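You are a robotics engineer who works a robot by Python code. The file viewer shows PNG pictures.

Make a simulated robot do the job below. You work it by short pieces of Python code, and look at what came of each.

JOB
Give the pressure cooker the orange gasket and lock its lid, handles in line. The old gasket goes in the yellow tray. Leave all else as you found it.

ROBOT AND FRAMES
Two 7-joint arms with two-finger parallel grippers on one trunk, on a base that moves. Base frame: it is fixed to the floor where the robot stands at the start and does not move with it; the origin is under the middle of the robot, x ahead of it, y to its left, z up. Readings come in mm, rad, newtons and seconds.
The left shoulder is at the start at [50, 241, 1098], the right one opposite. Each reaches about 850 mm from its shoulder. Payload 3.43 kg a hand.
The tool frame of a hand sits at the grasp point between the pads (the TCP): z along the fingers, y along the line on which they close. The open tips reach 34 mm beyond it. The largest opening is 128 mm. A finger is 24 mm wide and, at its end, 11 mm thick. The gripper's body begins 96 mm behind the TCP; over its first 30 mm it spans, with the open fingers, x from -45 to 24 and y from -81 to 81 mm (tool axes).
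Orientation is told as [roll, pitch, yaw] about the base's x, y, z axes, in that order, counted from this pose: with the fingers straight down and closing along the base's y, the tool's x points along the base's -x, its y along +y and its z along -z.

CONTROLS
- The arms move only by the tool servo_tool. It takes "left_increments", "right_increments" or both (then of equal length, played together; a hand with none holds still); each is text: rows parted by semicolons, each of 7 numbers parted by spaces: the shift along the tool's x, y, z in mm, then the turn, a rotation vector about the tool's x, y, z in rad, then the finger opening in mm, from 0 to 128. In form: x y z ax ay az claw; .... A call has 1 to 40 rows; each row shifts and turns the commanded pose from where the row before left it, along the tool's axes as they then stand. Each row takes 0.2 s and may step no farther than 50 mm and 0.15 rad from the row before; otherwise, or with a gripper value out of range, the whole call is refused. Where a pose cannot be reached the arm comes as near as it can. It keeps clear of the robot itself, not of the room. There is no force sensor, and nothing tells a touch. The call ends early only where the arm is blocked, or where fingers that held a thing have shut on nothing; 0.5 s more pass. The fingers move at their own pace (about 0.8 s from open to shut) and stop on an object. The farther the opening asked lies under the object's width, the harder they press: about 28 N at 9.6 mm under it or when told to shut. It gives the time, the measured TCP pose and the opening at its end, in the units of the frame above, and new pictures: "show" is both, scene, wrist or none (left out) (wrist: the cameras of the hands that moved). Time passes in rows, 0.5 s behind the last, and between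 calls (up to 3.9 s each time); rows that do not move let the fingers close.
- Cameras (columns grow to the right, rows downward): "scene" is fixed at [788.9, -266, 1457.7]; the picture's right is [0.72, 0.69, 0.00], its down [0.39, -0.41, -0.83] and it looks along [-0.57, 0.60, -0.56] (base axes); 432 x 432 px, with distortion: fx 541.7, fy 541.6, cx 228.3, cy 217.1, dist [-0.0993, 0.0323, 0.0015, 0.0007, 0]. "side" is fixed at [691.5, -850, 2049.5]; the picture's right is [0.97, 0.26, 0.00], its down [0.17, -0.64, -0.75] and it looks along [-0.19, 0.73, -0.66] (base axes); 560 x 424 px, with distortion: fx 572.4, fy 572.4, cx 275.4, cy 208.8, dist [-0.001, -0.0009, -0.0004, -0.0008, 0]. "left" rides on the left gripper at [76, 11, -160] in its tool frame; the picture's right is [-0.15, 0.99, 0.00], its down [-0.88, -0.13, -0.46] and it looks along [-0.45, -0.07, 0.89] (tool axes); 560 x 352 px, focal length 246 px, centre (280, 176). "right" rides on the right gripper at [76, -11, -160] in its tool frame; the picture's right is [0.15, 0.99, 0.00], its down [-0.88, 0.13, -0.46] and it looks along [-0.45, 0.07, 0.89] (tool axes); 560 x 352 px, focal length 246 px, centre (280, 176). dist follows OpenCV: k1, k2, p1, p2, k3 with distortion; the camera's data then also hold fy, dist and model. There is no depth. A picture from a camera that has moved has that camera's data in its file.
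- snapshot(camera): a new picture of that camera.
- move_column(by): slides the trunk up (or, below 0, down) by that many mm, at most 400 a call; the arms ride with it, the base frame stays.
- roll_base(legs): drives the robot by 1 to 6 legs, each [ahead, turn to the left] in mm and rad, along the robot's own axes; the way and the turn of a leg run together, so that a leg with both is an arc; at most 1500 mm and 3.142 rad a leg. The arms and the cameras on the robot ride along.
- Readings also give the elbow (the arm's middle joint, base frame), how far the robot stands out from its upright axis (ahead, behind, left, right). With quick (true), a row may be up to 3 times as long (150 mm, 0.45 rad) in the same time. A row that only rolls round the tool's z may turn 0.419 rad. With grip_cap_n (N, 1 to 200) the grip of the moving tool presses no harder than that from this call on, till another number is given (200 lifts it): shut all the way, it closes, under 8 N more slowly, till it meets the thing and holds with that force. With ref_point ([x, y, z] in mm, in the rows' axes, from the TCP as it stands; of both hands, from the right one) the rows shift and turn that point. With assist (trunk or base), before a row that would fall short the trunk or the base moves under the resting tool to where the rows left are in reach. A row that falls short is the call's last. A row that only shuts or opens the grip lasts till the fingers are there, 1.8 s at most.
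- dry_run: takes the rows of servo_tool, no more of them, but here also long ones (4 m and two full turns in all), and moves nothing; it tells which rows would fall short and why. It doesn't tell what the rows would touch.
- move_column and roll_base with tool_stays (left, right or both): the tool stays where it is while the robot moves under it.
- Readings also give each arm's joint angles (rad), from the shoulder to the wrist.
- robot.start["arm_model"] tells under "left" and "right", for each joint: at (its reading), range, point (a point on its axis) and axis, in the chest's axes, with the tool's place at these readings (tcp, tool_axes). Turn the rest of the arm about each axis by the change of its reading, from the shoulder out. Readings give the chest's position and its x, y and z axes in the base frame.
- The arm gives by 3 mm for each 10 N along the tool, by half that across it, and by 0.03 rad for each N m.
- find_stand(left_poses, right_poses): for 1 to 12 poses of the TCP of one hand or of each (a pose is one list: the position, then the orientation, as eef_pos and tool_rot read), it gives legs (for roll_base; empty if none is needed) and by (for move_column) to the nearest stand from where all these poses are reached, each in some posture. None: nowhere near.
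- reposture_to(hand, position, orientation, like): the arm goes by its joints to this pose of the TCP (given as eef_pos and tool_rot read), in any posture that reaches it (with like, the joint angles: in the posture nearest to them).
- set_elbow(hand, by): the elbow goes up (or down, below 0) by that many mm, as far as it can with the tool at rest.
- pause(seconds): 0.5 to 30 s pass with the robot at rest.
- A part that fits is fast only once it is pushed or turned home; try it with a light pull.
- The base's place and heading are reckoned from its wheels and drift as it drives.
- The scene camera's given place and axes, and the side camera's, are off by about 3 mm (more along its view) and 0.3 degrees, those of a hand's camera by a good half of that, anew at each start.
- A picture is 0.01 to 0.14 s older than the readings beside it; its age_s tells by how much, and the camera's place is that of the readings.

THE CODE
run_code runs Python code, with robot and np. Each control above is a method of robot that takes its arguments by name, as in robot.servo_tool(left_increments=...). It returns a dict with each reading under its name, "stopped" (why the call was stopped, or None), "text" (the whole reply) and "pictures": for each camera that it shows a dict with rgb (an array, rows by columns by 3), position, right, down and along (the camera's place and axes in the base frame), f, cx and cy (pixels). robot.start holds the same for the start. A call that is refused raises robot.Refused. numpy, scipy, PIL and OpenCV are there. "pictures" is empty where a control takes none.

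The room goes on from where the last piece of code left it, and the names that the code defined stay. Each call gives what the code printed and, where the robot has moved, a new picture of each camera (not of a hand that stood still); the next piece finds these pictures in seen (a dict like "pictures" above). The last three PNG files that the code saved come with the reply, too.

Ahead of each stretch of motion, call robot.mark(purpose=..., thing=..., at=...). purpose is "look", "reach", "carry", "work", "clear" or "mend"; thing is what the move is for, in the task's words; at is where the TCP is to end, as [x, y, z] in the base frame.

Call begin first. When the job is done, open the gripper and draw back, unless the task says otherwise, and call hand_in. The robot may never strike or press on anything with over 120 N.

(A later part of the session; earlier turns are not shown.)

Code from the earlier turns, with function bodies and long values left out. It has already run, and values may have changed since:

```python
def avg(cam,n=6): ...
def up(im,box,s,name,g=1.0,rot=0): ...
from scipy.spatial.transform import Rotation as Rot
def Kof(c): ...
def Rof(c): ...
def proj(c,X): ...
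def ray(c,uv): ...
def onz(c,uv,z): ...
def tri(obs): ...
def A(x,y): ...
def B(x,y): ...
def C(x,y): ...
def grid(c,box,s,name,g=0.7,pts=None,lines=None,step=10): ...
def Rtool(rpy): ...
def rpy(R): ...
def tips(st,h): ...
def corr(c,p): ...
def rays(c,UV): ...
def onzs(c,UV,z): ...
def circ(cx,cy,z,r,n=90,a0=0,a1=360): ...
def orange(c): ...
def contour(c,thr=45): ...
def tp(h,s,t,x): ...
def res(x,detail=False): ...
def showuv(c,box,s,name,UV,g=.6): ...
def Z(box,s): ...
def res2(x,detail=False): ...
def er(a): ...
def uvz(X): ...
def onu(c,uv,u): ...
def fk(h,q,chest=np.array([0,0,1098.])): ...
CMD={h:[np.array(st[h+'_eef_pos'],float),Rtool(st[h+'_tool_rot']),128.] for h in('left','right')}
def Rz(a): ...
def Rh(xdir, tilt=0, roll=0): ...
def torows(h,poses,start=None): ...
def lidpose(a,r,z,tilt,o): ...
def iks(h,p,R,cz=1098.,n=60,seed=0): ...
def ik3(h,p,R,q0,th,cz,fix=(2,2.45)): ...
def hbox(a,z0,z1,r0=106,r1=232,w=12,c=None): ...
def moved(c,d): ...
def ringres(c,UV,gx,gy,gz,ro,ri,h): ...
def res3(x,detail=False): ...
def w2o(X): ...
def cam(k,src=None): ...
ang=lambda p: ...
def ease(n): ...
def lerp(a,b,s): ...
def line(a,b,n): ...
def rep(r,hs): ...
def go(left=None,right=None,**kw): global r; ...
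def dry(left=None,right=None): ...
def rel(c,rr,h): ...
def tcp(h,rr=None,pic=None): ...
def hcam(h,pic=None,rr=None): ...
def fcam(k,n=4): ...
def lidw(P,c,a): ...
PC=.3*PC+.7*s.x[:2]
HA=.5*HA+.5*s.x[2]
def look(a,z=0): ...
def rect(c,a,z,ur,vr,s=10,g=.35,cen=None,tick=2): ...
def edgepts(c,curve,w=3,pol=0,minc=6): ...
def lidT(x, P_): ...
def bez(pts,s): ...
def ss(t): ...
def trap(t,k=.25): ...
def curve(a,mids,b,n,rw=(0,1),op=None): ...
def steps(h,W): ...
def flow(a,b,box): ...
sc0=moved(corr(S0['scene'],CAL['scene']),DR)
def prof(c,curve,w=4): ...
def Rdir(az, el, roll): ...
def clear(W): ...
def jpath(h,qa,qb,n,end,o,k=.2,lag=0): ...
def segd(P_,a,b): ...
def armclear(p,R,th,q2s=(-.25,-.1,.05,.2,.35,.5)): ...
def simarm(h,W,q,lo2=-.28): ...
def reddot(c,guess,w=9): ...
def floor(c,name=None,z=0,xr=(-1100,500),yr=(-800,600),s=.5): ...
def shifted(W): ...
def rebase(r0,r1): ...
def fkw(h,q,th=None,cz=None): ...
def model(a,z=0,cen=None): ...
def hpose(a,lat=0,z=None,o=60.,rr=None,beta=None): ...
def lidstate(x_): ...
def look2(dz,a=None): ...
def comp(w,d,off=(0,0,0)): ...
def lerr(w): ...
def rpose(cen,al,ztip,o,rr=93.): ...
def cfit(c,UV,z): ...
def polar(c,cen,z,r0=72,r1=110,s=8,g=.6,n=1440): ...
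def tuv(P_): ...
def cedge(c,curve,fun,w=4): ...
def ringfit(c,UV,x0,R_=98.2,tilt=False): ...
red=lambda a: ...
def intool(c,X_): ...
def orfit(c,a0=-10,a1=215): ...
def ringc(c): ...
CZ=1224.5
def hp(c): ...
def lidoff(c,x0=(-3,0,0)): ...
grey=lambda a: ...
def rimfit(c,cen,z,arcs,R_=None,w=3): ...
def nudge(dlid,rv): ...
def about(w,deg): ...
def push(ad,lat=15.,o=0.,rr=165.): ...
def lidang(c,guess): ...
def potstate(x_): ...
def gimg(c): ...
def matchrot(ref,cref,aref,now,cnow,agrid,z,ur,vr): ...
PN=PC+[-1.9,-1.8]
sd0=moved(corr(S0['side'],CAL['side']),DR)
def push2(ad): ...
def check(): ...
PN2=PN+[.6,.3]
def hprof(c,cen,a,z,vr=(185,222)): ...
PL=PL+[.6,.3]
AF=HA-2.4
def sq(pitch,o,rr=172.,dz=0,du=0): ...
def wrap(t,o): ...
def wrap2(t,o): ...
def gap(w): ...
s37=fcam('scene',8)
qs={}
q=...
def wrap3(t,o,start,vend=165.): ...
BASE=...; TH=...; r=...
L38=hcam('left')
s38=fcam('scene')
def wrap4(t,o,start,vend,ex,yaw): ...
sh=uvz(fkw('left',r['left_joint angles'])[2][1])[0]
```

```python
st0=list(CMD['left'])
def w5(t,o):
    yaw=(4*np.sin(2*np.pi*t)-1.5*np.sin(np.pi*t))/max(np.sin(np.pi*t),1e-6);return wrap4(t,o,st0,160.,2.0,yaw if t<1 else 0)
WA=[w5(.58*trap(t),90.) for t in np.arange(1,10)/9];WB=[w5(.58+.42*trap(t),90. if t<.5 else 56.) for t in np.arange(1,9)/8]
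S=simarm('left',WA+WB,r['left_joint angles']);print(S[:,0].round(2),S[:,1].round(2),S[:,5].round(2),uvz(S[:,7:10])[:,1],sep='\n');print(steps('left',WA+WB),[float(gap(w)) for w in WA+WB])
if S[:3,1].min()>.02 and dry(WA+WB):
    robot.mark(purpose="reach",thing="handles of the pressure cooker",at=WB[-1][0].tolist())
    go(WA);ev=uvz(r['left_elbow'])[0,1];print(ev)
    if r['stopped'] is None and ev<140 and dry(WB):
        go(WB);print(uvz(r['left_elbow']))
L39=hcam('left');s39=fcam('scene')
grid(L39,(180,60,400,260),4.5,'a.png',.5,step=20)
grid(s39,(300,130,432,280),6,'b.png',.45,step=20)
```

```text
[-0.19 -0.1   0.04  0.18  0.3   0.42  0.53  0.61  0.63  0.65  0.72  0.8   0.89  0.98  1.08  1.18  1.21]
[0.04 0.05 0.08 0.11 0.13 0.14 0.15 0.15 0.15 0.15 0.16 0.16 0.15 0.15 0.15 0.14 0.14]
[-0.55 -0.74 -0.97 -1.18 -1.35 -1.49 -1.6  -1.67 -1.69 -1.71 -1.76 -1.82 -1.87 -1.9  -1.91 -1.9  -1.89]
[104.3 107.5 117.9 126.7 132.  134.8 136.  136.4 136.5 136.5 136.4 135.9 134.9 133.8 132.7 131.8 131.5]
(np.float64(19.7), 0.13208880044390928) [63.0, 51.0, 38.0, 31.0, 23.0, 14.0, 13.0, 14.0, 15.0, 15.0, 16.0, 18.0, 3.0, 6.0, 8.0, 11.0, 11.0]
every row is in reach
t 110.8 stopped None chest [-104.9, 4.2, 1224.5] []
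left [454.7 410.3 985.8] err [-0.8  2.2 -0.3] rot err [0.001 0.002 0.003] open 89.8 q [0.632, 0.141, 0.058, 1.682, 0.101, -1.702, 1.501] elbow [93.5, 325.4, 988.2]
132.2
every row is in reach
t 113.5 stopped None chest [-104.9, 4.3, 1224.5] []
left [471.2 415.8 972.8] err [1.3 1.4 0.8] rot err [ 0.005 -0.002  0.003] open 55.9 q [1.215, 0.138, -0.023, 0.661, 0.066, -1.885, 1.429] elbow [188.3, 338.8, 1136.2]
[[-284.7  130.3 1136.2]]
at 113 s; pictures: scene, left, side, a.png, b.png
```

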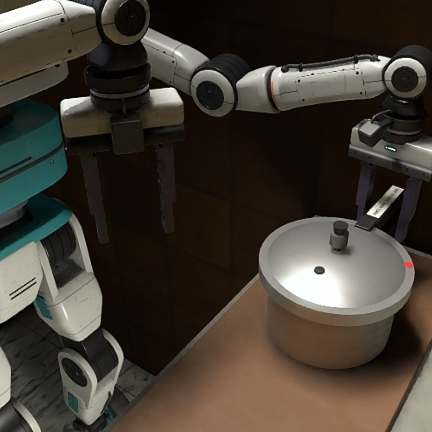

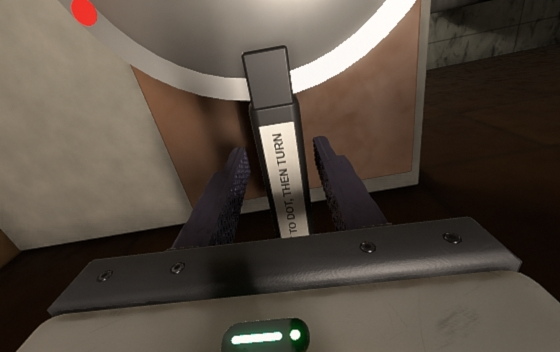

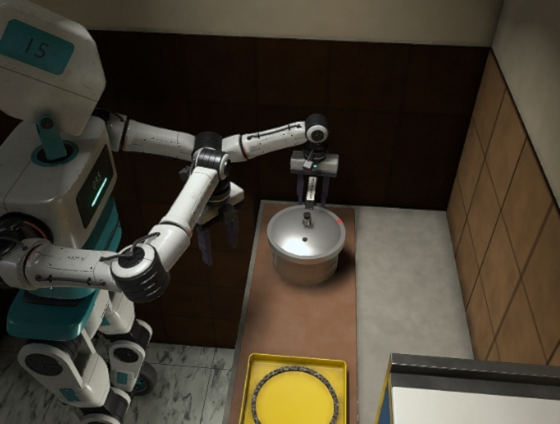

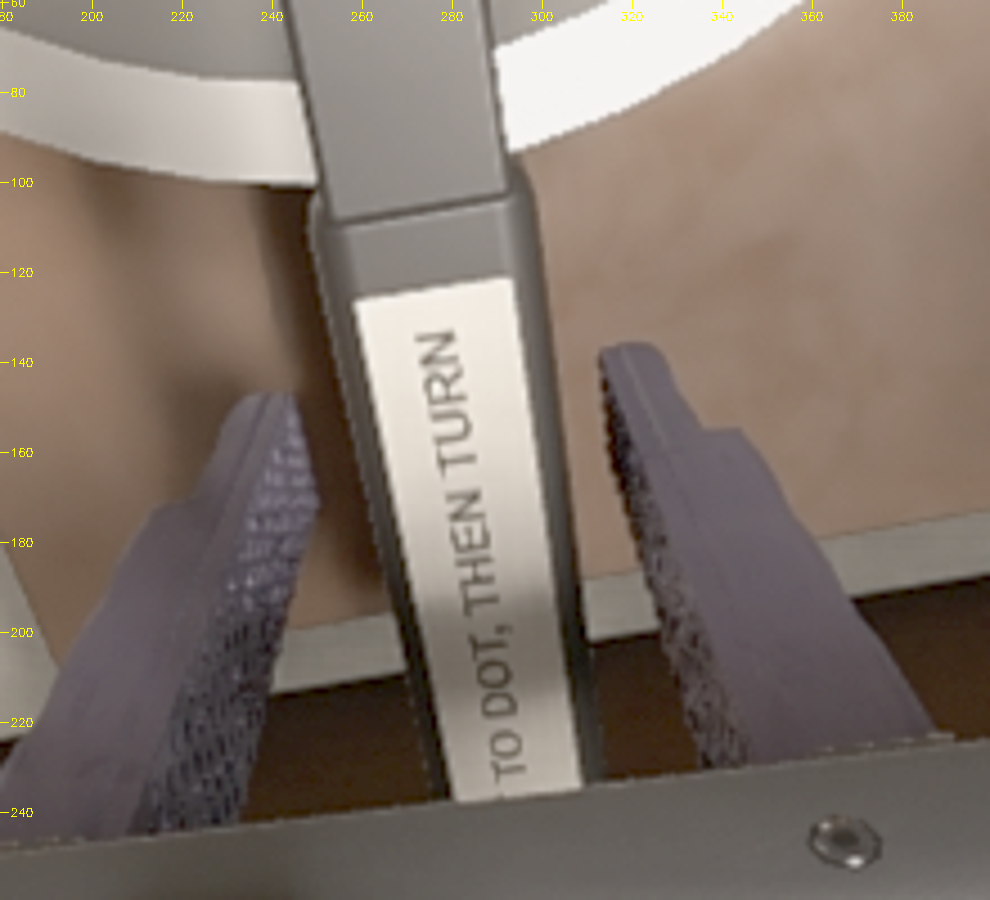

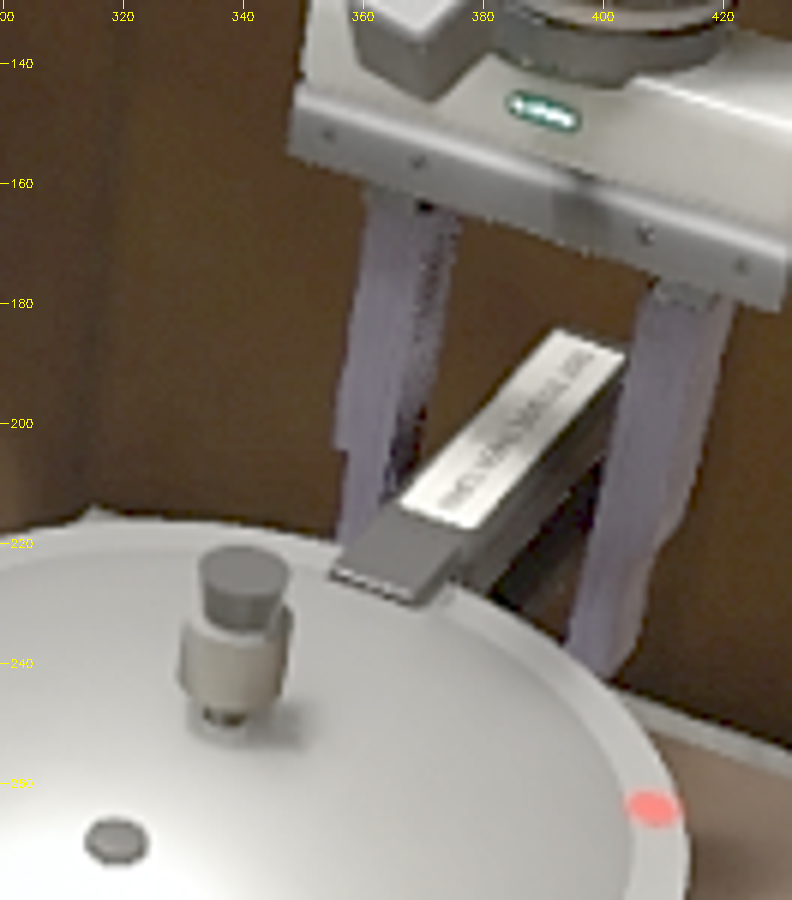

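```python
print(CMD['left'])
robot.mark(purpose="work", thing="handles of the pressure cooker", at=[float(x) for x in CMD['left'][0]])
go([[CMD['left'][0],CMD['left'][1],0.]])
print(r['text'])
```

```text
[array([469.876, 414.435, 972.   ]), array([[ 0.118, -0.993, -0.009],
       [-0.993, -0.118, -0.001],
       [-0.   ,  0.009, -1.   ]]), 56.0]
t 118.6 stopped None chest [-105.3, 4.3, 1224.5] []
left [470.6 417.1 972.8] err [0.7 2.7 0.8] rot err [ 0.004 -0.009 -0.006] open 31.7 q [1.204, 0.14, -0.021, 0.682, 0.07, -1.887, 1.422] elbow [187.8, 342.3, 1132.2]
t: 118.6
left_eef_pos: [470.6, 417.1, 972.8]
left_tool_rot: [-0.001, -0.003, 1.683]
left_opening: 31.7
left_joint angles: [1.204, 0.14, -0.021, 0.682, 0.07, -1.887, 1.422]
left_elbow: [187.8, 342.3, 1132.2]
right_eef_pos: [317.8, 51.8, 1087.3]
right_tool_rot: [-0.001, -0.002, -0.523]
right_opening: 69.4
right_joint angles: [1.791, 0.283, -1.527, 1.635, -1.353, 1.663, -1.089]
right_elbow: [288.0, -246.2, 1290.9]
left joints allow a turn about the tool's z of: [4.538, -1.745]
trunk travel left (down, up): [-396.0, 5.0]
robot x, y, heading: [-102.6, 4.3, 0.158]
stands out: [700.0, 280.0, 361.0, 363.0]
chest position: [-105.3, 4.3, 1224.5]
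chest axes: [[0.9871, 0.16, 0.0004], [-0.16, 0.9871, -0.0002], [-0.0004, 0.0001, 1.0]]
at 119 s; pictures: scene, left, side
```

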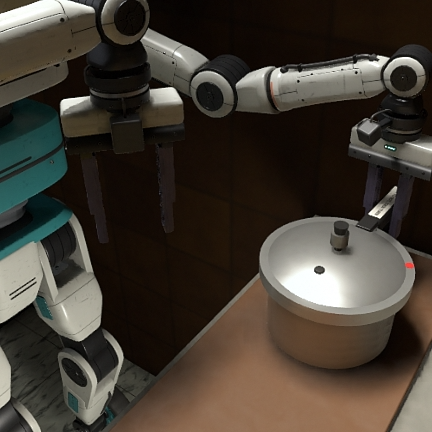

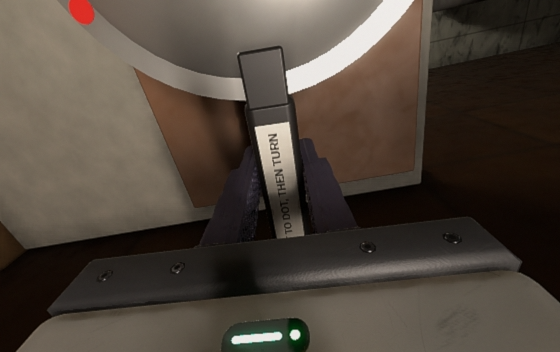

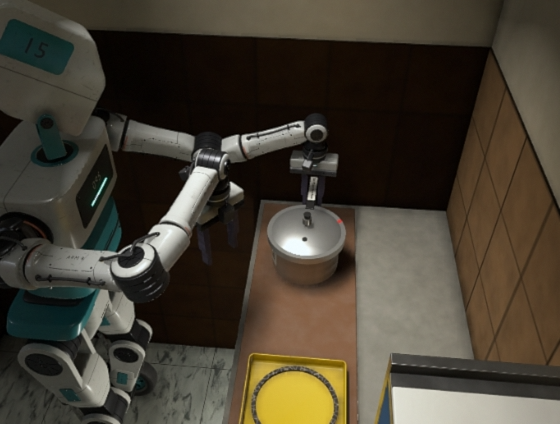

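```python
import inspect
s=robot.snapshot(camera='left')
from PIL import Image
im=Image.fromarray(s['pictures']['left']['rgb'].astype('uint8')).crop((190,20,380,250)).resize((950,1150),Image.BICUBIC)
im.save('z1.png')
print(s['text'][:300])
```

```text
taken
at 121 s; pictures: z1.png
```

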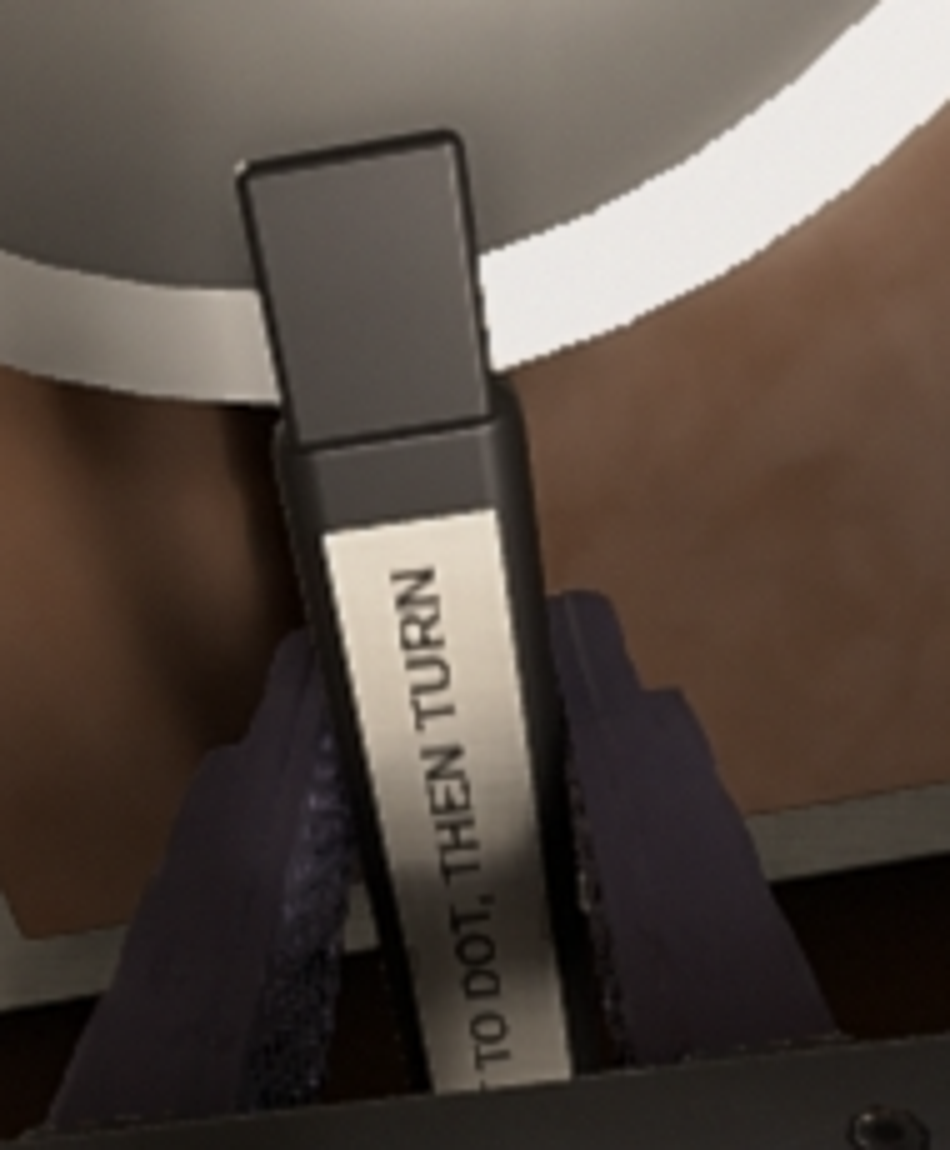

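```python
s_=fcam('scene',8);sd_=fcam('side',8);potstate(s_)
ag=HA+np.arange(-14,8,.1)
print(PC,PN2,HA)
print('lid handle',matchrot(sc0,PC,HA,s_,PN2,ag,992.5,(-14,14),(112,230)),matchrot(sd0,PC,HA,sd_,PN2,ag,992.5,(-14,14),(112,230)))
up(np.hstack([sc0['rgb'][170:250,340:420],s_['rgb'][170:250,340:420]]),(0,0,160,80),10,'a.png',.35)
up(np.hstack([sd0['rgb'][165:225,290:335],sd_['rgb'][165:225,290:335]]),(0,0,90,60),14,'b.png',.4)
L=hcam('left');grid(L,(200,0,400,260),4.5,'c.png',.4,step=20)
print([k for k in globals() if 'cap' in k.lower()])
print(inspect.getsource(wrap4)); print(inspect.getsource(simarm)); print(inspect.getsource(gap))
```

```text
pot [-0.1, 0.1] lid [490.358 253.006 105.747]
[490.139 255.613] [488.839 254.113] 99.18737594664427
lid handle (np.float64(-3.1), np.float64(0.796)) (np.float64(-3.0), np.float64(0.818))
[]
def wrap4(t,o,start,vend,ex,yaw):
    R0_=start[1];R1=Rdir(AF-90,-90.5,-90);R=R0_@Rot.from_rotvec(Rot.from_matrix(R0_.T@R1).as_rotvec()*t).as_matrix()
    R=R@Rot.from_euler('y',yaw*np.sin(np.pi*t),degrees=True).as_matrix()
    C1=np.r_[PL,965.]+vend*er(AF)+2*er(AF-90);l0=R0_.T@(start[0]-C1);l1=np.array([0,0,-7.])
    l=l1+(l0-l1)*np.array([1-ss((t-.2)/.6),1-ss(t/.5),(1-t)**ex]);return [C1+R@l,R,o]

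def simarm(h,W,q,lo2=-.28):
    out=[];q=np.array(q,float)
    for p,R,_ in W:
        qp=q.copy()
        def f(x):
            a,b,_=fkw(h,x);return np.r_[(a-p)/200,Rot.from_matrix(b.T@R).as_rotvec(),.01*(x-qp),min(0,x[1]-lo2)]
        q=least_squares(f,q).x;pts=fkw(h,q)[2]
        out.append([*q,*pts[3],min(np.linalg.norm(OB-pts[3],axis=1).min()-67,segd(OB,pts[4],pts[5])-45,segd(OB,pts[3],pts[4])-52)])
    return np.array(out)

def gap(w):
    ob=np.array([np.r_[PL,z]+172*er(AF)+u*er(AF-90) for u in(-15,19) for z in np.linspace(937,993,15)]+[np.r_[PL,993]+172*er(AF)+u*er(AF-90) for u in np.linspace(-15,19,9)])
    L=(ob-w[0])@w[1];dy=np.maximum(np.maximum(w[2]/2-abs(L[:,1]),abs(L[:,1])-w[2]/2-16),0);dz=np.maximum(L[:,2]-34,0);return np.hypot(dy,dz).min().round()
at 126 s; pictures: a.png, b.png, c.png
```

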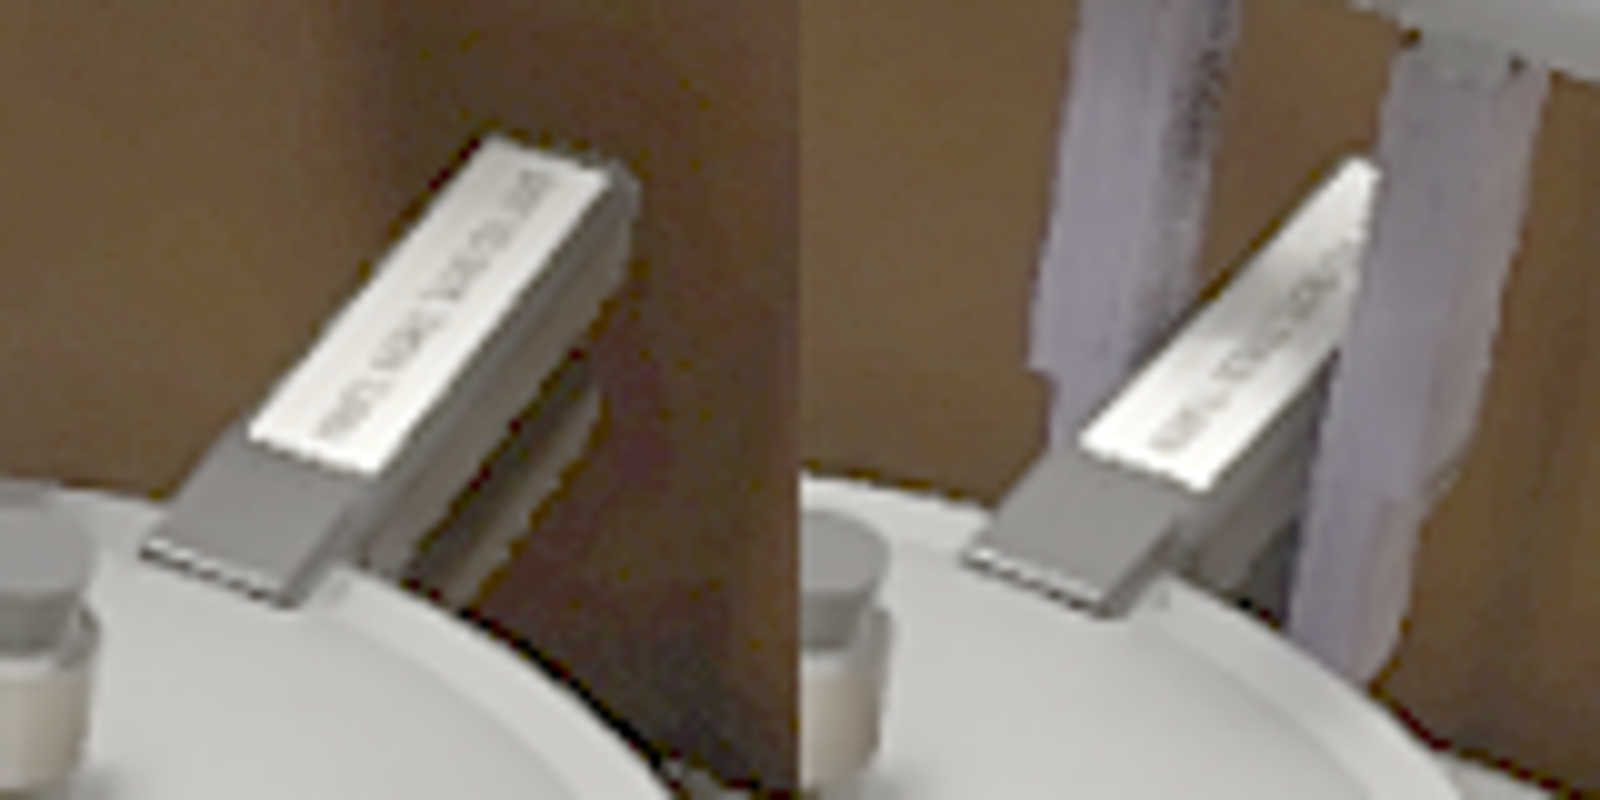

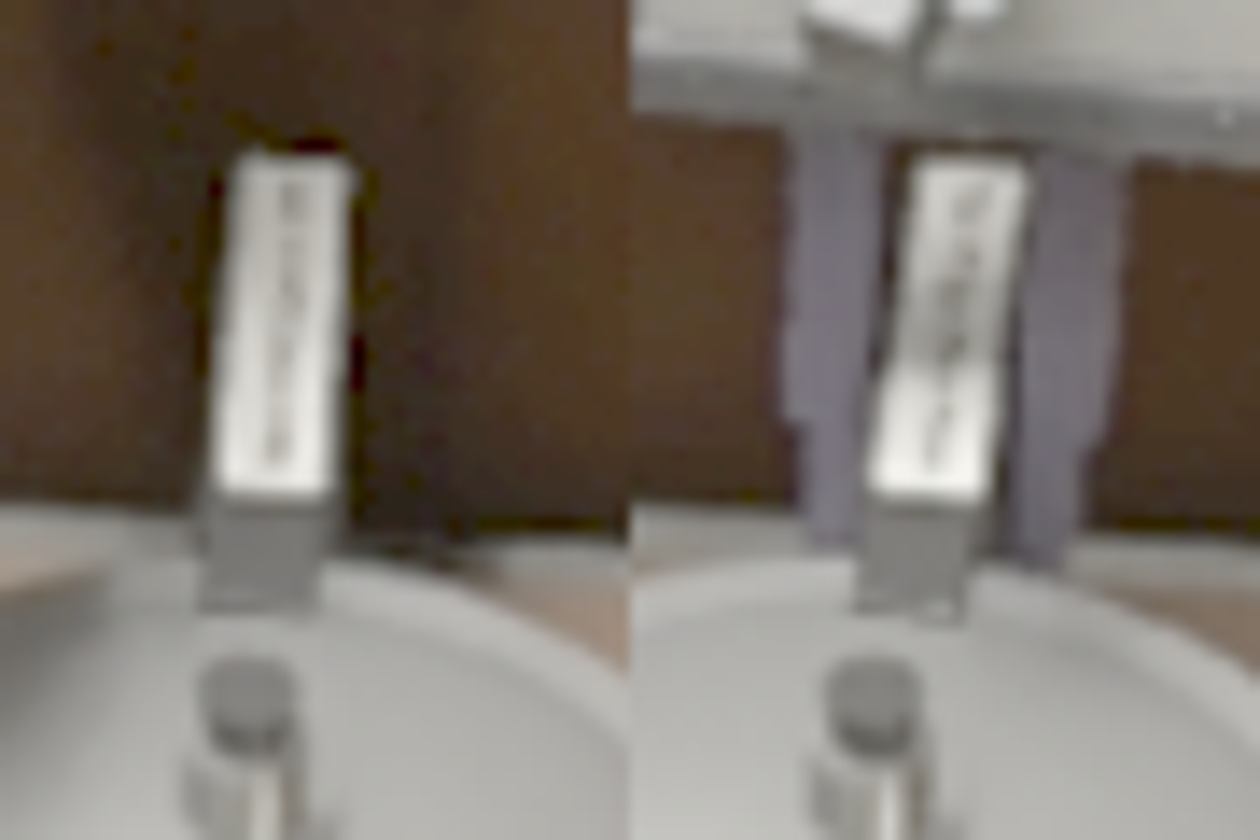

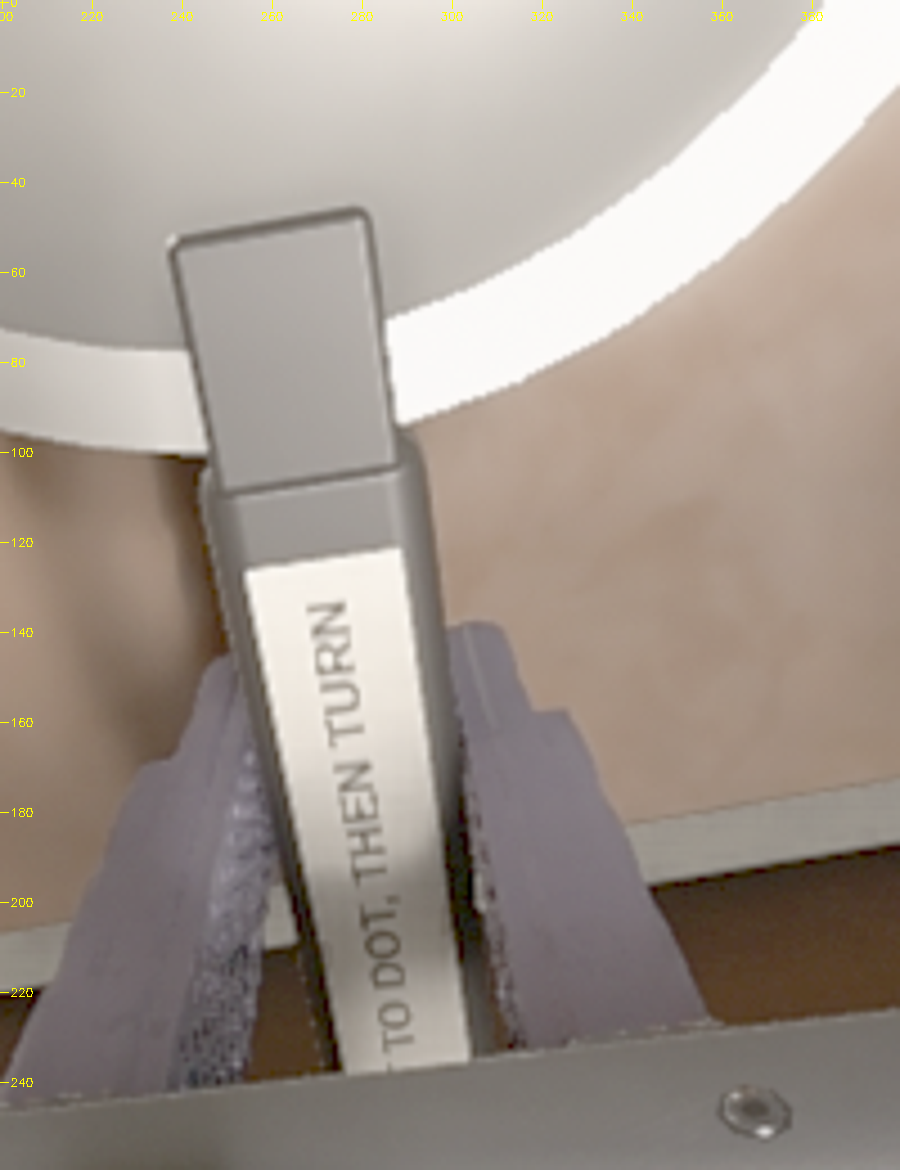

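```python
ts=[1,.97,.92,.85,.77,.69,.61,.53,.45,.37,.29,.21,.13,.06,.02,0]
W=[w5(t,90.) for t in ts]
W[0]=[CMD['left'][0],CMD['left'][1],90.]
print(np.array([w[0] for w in W]).round(0))
print([gap(w) for w in W])
print(steps('left',W))
print(clear(W))
np.set_printoptions(linewidth=200,suppress=True,precision=3)
print(simarm('left',W,r['left_joint angles']))
print(dry(W))
```

```text
[[470. 414. 972.]
 [470. 414. 972.]
 [469. 414. 973.]
 [468. 414. 974.]
 [466. 413. 977.]
 [463. 411. 980.]
 [458. 409. 985.]
 [451. 407. 989.]
 [442. 405. 992.]
 [431. 403. 996.]
 [419. 402. 998.]
 [404. 400. 998.]
 [387. 398. 996.]
 [372. 394. 990.]
 [363. 391. 985.]
 [358. 390. 982.]]
[np.float64(28.0), np.float64(27.0), np.float64(25.0), np.float64(22.0), np.float64(20.0), np.float64(17.0), np.float64(15.0), np.float64(14.0), np.float64(13.0), np.float64(19.0), np.float64(27.0), np.float64(33.0), np.float64(42.0), np.float64(54.0), np.float64(63.0), np.float64(67.0)]
(np.float64(17.0), 0.12482656354758428)
[[208.4   937.608]
 [207.    936.306]
 [204.6   933.416]
 [201.8   930.633]
 [199.8   929.197]
 [198.9   929.381]
 [199.2   930.909]
 [200.9   933.392]
 [204.8   936.314]
 [209.3   939.198]
 [212.7   941.885]
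 [213.9   943.412]
 [212.8   940.917]
 [209.3   923.86 ]
 [206.3   912.768]
 [204.7   906.813]]
[[   1.214    0.136   -0.021    0.663    0.069   -1.888    1.429  190.148  338.405 1136.055   97.352]
 [   1.151    0.136   -0.02     0.79     0.068   -1.905    1.438  184.001  337.567 1117.598   84.675]
 [   1.065    0.137   -0.019    0.96     0.063   -1.911    1.451  173.794  336.078 1093.119   71.691]
 [   0.964    0.137   -0.015    1.151    0.056   -1.895    1.468  159.232  334.014 1065.74    57.732]
 [   0.861    0.138   -0.004    1.333    0.052   -1.855    1.485  141.781  331.637 1039.732   47.529]
 [   0.765    0.137    0.017    1.49     0.059   -1.798    1.495  123.056  328.665 1016.89    43.634]
 [   0.669    0.133    0.05     1.631    0.082   -1.727    1.494  102.53   324.826  996.052   49.154]
 [   0.571    0.127    0.093    1.756    0.124   -1.641    1.48    79.622  319.961  976.75    60.842]
 [   0.468    0.118    0.142    1.866    0.182   -1.538    1.452   53.948  313.91   959.065   70.312]
 [   0.361    0.105    0.191    1.958    0.251   -1.418    1.412   25.598  306.464  943.526   80.647]
 [   0.248    0.088    0.235    2.035    0.323   -1.276    1.362   -5.931  296.967  930.414   89.645]
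 [   0.127    0.065    0.268    2.095    0.392   -1.107    1.304  -40.886  284.754  920.477   92.875]
 [  -0.003    0.038    0.284    2.134    0.46    -0.906    1.235  -78.945  270.371  914.938   92.951]
 [  -0.121    0.022    0.274    2.144    0.527   -0.697    1.168 -114.138  259.321  914.679   95.633]
 [  -0.188    0.024    0.256    2.137    0.573   -0.561    1.127 -134.608  256.261  916.602   99.972]
 [  -0.221    0.03     0.242    2.129    0.599   -0.488    1.106 -144.805  256.337  918.113  103.003]]
every row is in reach
True
at 128 s; pictures: scene, side
```

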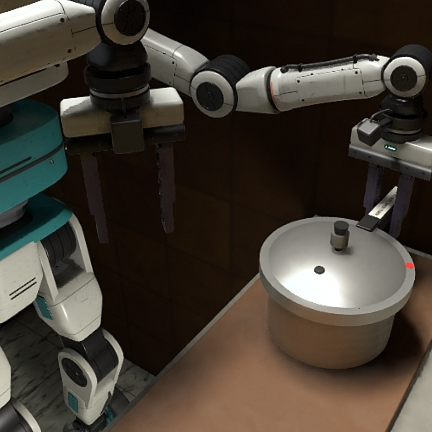

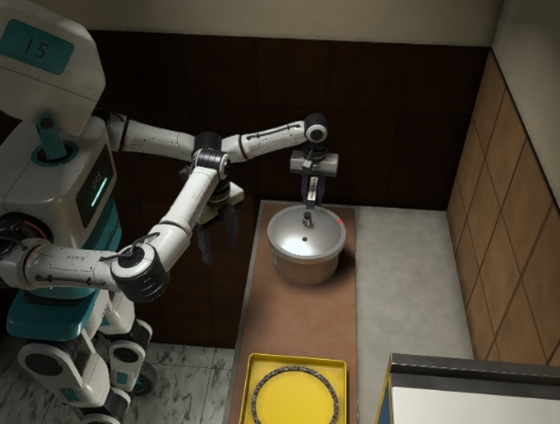

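```python
am=robot.start['arm_model']['left']
try: print([j['range'] for j in am['joints']])
except Exception as e: print(am)
ts=[1,.97,.92,.85,.77,.68,.59,.50,.41,.33,.26,.21,.18,.17]
def wb(t,o,d):
    w=w5(t,o);k=np.clip((.6-t)/(.6-.17),0,1)**1.6
    return [w[0]+k*d,w[1],o]
for d in (-35*er(AF-90)+np.array([0,0,45.]),-45*er(AF-90)+np.array([0,0,60.]),-30*er(AF-90)+np.array([0,0,80.])):
    W=[wb(t,100.,d) for t in ts];W[0]=[CMD['left'][0],CMD['left'][1],100.]
    print(np.array([w[0] for w in W]).round(0).tolist())
    print([float(gap(w)) for w in W],steps('left',W),clear(W)[:,0].max())
    print(simarm('left',W,r['left_joint angles'])[6:])
```

```text
{'at': [1.8497, -0.29356, 1.16815, 1.65841, 1.23081, 2.00992, 1.6448], 'range': [[-1.15192, 2.96706], [-0.40143, 2.56563], [-2.56563, 2.56563], [0.03491, 2.51327], [-2.86234, 2.86234], [-2.00713, 2.00713], [-3.00197, 3.00197]], 'point': [[50.0, 176.7, 0.0], [50.0, 241.1, 0.0], [135.6, 214.2, 24.5], [338.2, 169.1, 90.7], [363.3, 251.5, 137.5], [376.9, 435.6, 224.3], [376.9, 435.6, 169.3]], 'axis': [[0.0, -1.0, 0.0], [-0.2753, 0.0, 0.9614], [-0.9202, 0.2893, -0.2635], [-0.3623, -0.3751, 0.8533], [-0.067, -0.9026, -0.4252], [-0.9973, 0.074, 0.0], [0.0, -0.0001, 1.0]], 'slides': [False, False, False, False, False, False, False], 'tcp': [376.9, 435.6, -11.7], 'tool_axes': [[-1.0, 0.0, 0.0], [0.0, 1.0, 0.0001], [0.0, 0.0001, -1.0]]}
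[[470.0, 414.0, 972.0], [470.0, 414.0, 972.0], [469.0, 414.0, 973.0], [468.0, 414.0, 974.0], [466.0, 413.0, 977.0], [462.0, 411.0, 981.0], [456.0, 408.0, 986.0], [445.0, 405.0, 994.0], [428.0, 403.0, 1006.0], [409.0, 400.0, 1019.0], [390.0, 398.0, 1029.0], [374.0, 396.0, 1037.0], [364.0, 395.0, 1041.0], [361.0, 395.0, 1042.0]]
[33.0, 32.0, 30.0, 27.0, 25.0, 22.0, 20.0, 19.0, 30.0, 44.0, 56.0, 67.0, 75.0, 77.0] (np.float64(22.5), 0.14021252330482634) 215.2
[[  0.645   0.132   0.06    1.664   0.091  -1.707   1.492  97.064 323.669 991.089  52.037]
 [  0.534   0.124   0.113   1.816   0.145  -1.623   1.471  70.481 318.129 970.084  66.816]
 [  0.419   0.114   0.174   1.961   0.219  -1.532   1.438  40.99  311.267 951.631  84.097]
 [  0.313   0.1     0.23    2.082   0.293  -1.441   1.4    11.999 303.381 937.52  102.745]
 [  0.212   0.082   0.277   2.182   0.357  -1.348   1.364 -16.343 294.035 927.04  120.355]
 [  0.135   0.064   0.309   2.25    0.4    -1.271   1.335 -38.733 285.305 920.925 132.916]
 [  0.085   0.05    0.326   2.288   0.425  -1.219   1.316 -53.154 279.05  917.987 140.128]
 [  0.068   0.045   0.331   2.301   0.434  -1.2     1.309 -58.14  276.766 917.154 142.43 ]]
[[470.0, 414.0, 972.0], [470.0, 414.0, 972.0], [469.0, 414.0, 973.0], [468.0, 414.0, 974.0], [466.0, 413.0, 977.0], [462.0, 411.0, 981.0], [456.0, 408.0, 986.0], [444.0, 405.0, 996.0], [425.0, 402.0, 1010.0], [404.0, 400.0, 1026.0], [383.0, 397.0, 1040.0], [366.0, 395.0, 1050.0], [355.0, 394.0, 1056.0], [351.0, 394.0, 1057.0]]
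[33.0, 32.0, 30.0, 27.0, 25.0, 22.0, 20.0, 19.0, 34.0, 48.0, 63.0, 76.0, 84.0, 87.0] (np.float64(25.9), 0.14021252330482634) 215.6
[[  0.645   0.132   0.06    1.664   0.091  -1.707   1.492  97.066 323.673 991.092  52.049]
 [  0.534   0.125   0.114   1.821   0.146  -1.628   1.472  70.648 318.273 970.231  67.621]
 [  0.422   0.115   0.176   1.975   0.221  -1.549   1.439  41.703 311.693 952.082  86.615]
 [  0.319   0.101   0.235   2.106   0.295  -1.471   1.404  13.625 304.176 938.276 107.626]
 [  0.222   0.084   0.286   2.216   0.36   -1.392   1.372 -13.583 295.224 927.955 128.19 ]
 [  0.148   0.066   0.321   2.293   0.404  -1.327   1.346 -35.034 286.767 921.798 143.598]
 [  0.1     0.052   0.342   2.337   0.43   -1.283   1.33  -48.888 280.626 918.742 152.918]
 [  0.083   0.047   0.348   2.352   0.438  -1.267   1.324 -53.693 278.366 917.852 156.004]]
[[470.0, 414.0, 972.0], [470.0, 414.0, 972.0], [469.0, 414.0, 973.0], [468.0, 414.0, 974.0], [466.0, 413.0, 977.0], [462.0, 411.0, 981.0], [456.0, 408.0, 986.0], [445.0, 405.0, 998.0], [429.0, 403.0, 1016.0], [411.0, 401.0, 1035.0], [393.0, 399.0, 1053.0], [378.0, 397.0, 1067.0], [369.0, 396.0, 1075.0], [366.0, 395.0, 1077.0]]
[33.0, 32.0, 30.0, 27.0, 25.0, 22.0, 20.0, 22.0, 31.0, 41.0, 53.0, 65.0, 73.0, 76.0] (np.float64(26.4), 0.14021252330482634) 215.0
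[[  0.645   0.132   0.06    1.664   0.091  -1.707   1.492  97.11  323.68  991.131  52.034]
 [  0.542   0.125   0.112   1.816   0.145  -1.631   1.472  72.566 318.665 971.591  67.487]
 [  0.444   0.116   0.172   1.963   0.218  -1.558   1.442  47.576 313.097 955.416  85.709]
 [  0.36    0.106   0.227   2.087   0.289  -1.491   1.411  24.845 307.19  943.352 105.364]
 [  0.284   0.092   0.274   2.192   0.347  -1.427   1.385   3.961 300.424 934.144 124.338]
 [  0.228   0.078   0.305   2.266   0.383  -1.376   1.367 -11.872 294.11  928.258 138.576]
 [  0.192   0.067   0.323   2.31    0.403  -1.342   1.356 -21.856 289.526 925.025 147.301]
 [  0.18    0.063   0.329   2.324   0.409  -1.33    1.353 -25.28  287.833 924.001 150.226]]
at 128 s; pictures: none, as the robot has not moved
```

```python
d=-30*er(AF-90)+np.array([0,0,80.])
W=[wb(t,100.,d) for t in ts];W[0]=[CMD['left'][0],CMD['left'][1],70.]
if dry(W):
    robot.mark(purpose="clear", thing="handles of the pressure cooker", at=[float(x) for x in W[-1][0]])
    go(W)
    print(r['text'])
```

```text
every row is in reach
t 134.1 stopped None chest [-104.9, 4.3, 1224.9] []
left [ 367.9  398.3 1078.7] err [1.9 2.9 1.3] rot err [-0.002  0.002 -0.001] open 99.8 q [0.18, 0.094, 0.325, 2.316, 0.424, -1.325, 1.375] elbow [-28.1, 296.7, 924.8]
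t: 134.1
left_eef_pos: [367.9, 398.3, 1078.7]
left_tool_rot: [-1.232, 0.03, 1.654]
left_opening: 99.8
left_joint angles: [0.18, 0.094, 0.325, 2.316, 0.424, -1.325, 1.375]
left_elbow: [-28.1, 296.7, 924.8]
right_eef_pos: [318.1, 51.7, 1087.0]
right_tool_rot: [-0.001, -0.002, -0.523]
right_opening: 69.4
right_joint angles: [1.789, 0.283, -1.527, 1.635, -1.354, 1.662, -1.089]
right_elbow: [288.0, -246.2, 1290.9]
left joints allow a turn about the tool's z of: [5.934, -0.873]
trunk travel left (down, up): [-396.0, 5.0]
robot x, y, heading: [-102.6, 4.3, 0.158]
stands out: [582.0, 280.0, 376.0, 363.0]
chest position: [-104.9, 4.3, 1224.9]
chest axes: [[0.9871, 0.16, 0.0], [-0.16, 0.9871, 0.0], [0.0, 0.0, 1.0]]
at 134 s; pictures: scene, left, side
```

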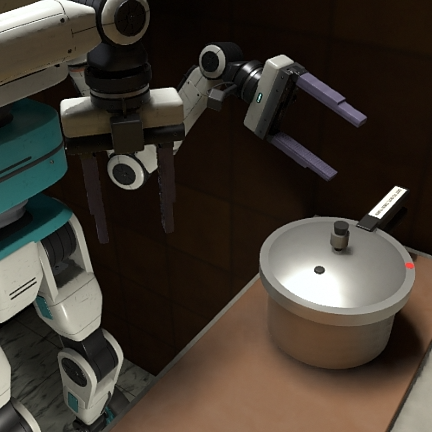

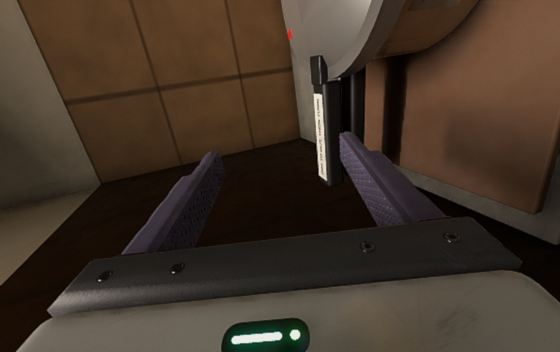

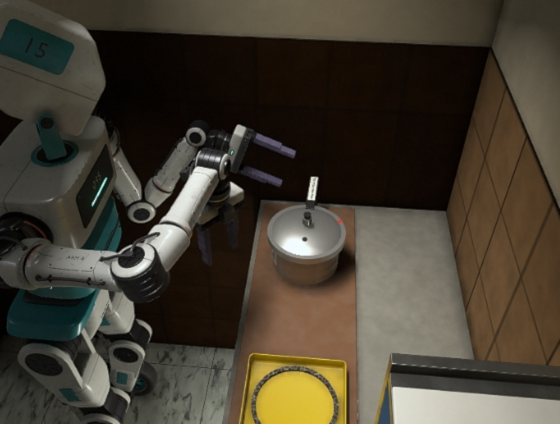

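```python
s_=fcam('scene',12);sd_=fcam('side',8);potstate(s_);potstate(sc0)
ag=HA+np.arange(-14,8,.1)
m=matchrot(sc0,PC,HA,s_,PN2,ag,992.5,(-14,14),(112,230));print('lid handle',m,matchrot(sd0,PC,HA,sd_,PN2,ag,992.5,(-14,14),(112,230)))
a=HA+m[0]
A=np.hstack([rect(sc0,HA,992.5,(-25,35),(100,240),7),rect(s_,a,992.5,(-25,35),(100,240),7,cen=PN2),rect(sc0,HA,950,(-25,35),(100,240),7),rect(s_,a,950,(-25,35),(100,240),7,cen=PN2)])
Image.fromarray(A).save('a.png')
up(np.hstack([sc0['rgb'][170:380,250:425],s_['rgb'][170:380,250:425]]),(0,0,350,210),4.5,'b.png',.5)
up(np.hstack([sd0['rgb'][150:424,200:480],sd_['rgb'][150:424,200:480]]),(0,0,560,274),3,'c.png',.7)
for z in (992.5,950):
    u,p0=hprof(sc0,PC,HA,z);u,p1=hprof(s_,PN2,a,z)
    print(z);print(np.c_[u,p0,p1][100:200:4].round(1))
```

```text
pot [-0.2, 0.05] lid [490.426 253.02  105.741]
pot [-0.15, -0.45] lid [491.368 253.332 105.734]
lid handle (np.float64(-3.1), np.float64(0.93)) (np.float64(-3.1), np.float64(0.908))
992.5
[[  0.   92.4  88.7  79.7 210.2 207.2 194.3]
 [  1.   96.4  92.9  84.  205.9 202.6 189.9]
 [  2.   98.2  94.6  85.6 213.9 210.5 197. ]
 [  3.   94.9  91.2  81.9 199.9 196.3 182. ]
 [  4.  108.  104.1  94.  200.6 197.3 183.3]
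 [  5.  132.5 128.1 117.1 232.4 230.4 218.7]
 [  6.  145.4 140.7 129.  255.5 254.9 244.9]
 [  7.  146.2 141.4 129.6 257.9 257.9 247.2]
 [  8.  149.2 144.5 132.9 254.3 254.3 244. ]
 [  9.  157.7 153.3 142.5 254.5 254.5 250. ]
 [ 10.  145.3 141.5 132.3 257.3 257.1 255.3]
 [ 11.   88.7  85.4  78.2 204.7 203.3 196.3]
 [ 12.   28.6  25.7  20.4  93.4  91.   82.9]
 [ 13.    9.9   7.5   3.7  27.4  24.4  18.9]
 [ 14.   13.9  11.6   8.5  23.9  20.3  16. ]
 [ 15.   14.9  12.3   9.6  28.9  25.   21.3]
 [ 16.   13.6  10.8   8.1  27.5  23.5  19.8]
 [ 17.   12.8   9.8   6.7  23.3  18.8  15.1]
 [ 18.   13.4   9.8   6.7  18.9  13.7   9.6]
 [ 19.   14.    9.9   6.7  17.7  12.    7.2]
 [ 20.   13.5   9.1   5.7  18.9  12.4   7.2]
 [ 21.   12.8   8.4   5.   19.7  12.5   7. ]
 [ 22.   11.9   7.4   4.2  19.9  12.    6.1]
 [ 23.   10.3   5.9   2.8  20.1  11.6   5.2]
 [ 24.    8.8   4.1   1.5  21.2  12.1   5.4]]
950
[[ 0.  17.5 14.3 10.8 23.2 17.8 11.9]
 [ 1.  18.1 14.5 10.6 22.9 17.4 11.4]
 [ 2.  19.5 15.2 11.1 22.2 16.8 10.8]
 [ 3.  19.9 15.5 11.2 21.9 16.6 11. ]
 [ 4.  20.1 16.1 11.5 22.8 18.  12.9]
 [ 5.  20.8 17.2 12.6 20.5 16.4 11.7]
 [ 6.  18.3 15.1 11.  11.6  8.2  4.7]
 [ 7.  10.1  7.6  4.8  4.2  1.4  0. ]
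 [ 8.   3.5  1.5  0.3  3.4  1.1  0.3]
 [ 9.   3.   1.4  0.3  4.6  2.3  1.1]
 [10.   3.8  2.6  1.2  4.5  2.3  1.2]
 [11.   3.7  2.2  1.   4.3  2.1  1.1]
 [12.   3.8  2.1  0.9  4.3  2.1  1. ]
 [13.   4.7  2.8  1.2  4.5  2.3  1.1]
 [14.   6.4  4.   1.9  5.2  3.   1.6]
 [15.   9.3  6.3  3.5  5.9  3.7  2. ]
 [16.  12.7  9.4  6.1  6.4  3.7  1.6]
 [17.  14.8 11.   7.5  8.1  4.5  1.9]
 [18.  14.3 10.2  6.8 11.1  6.9  3.7]
 [19.  11.1  7.   4.1 14.2  9.4  5.3]
 [20.   7.1  3.3  1.  15.8 10.1  5.5]
 [21.   5.7  1.9  0.2 16.8 10.5  5.4]
 [22.   6.1  2.4  0.9 19.4 12.1  6.4]
 [23.   6.5  2.7  1.1 21.2 13.   6.6]
 [24.   6.7  2.6  1.1 21.2 12.2  5.3]]
at 134 s; pictures: a.png, b.png, c.png
```

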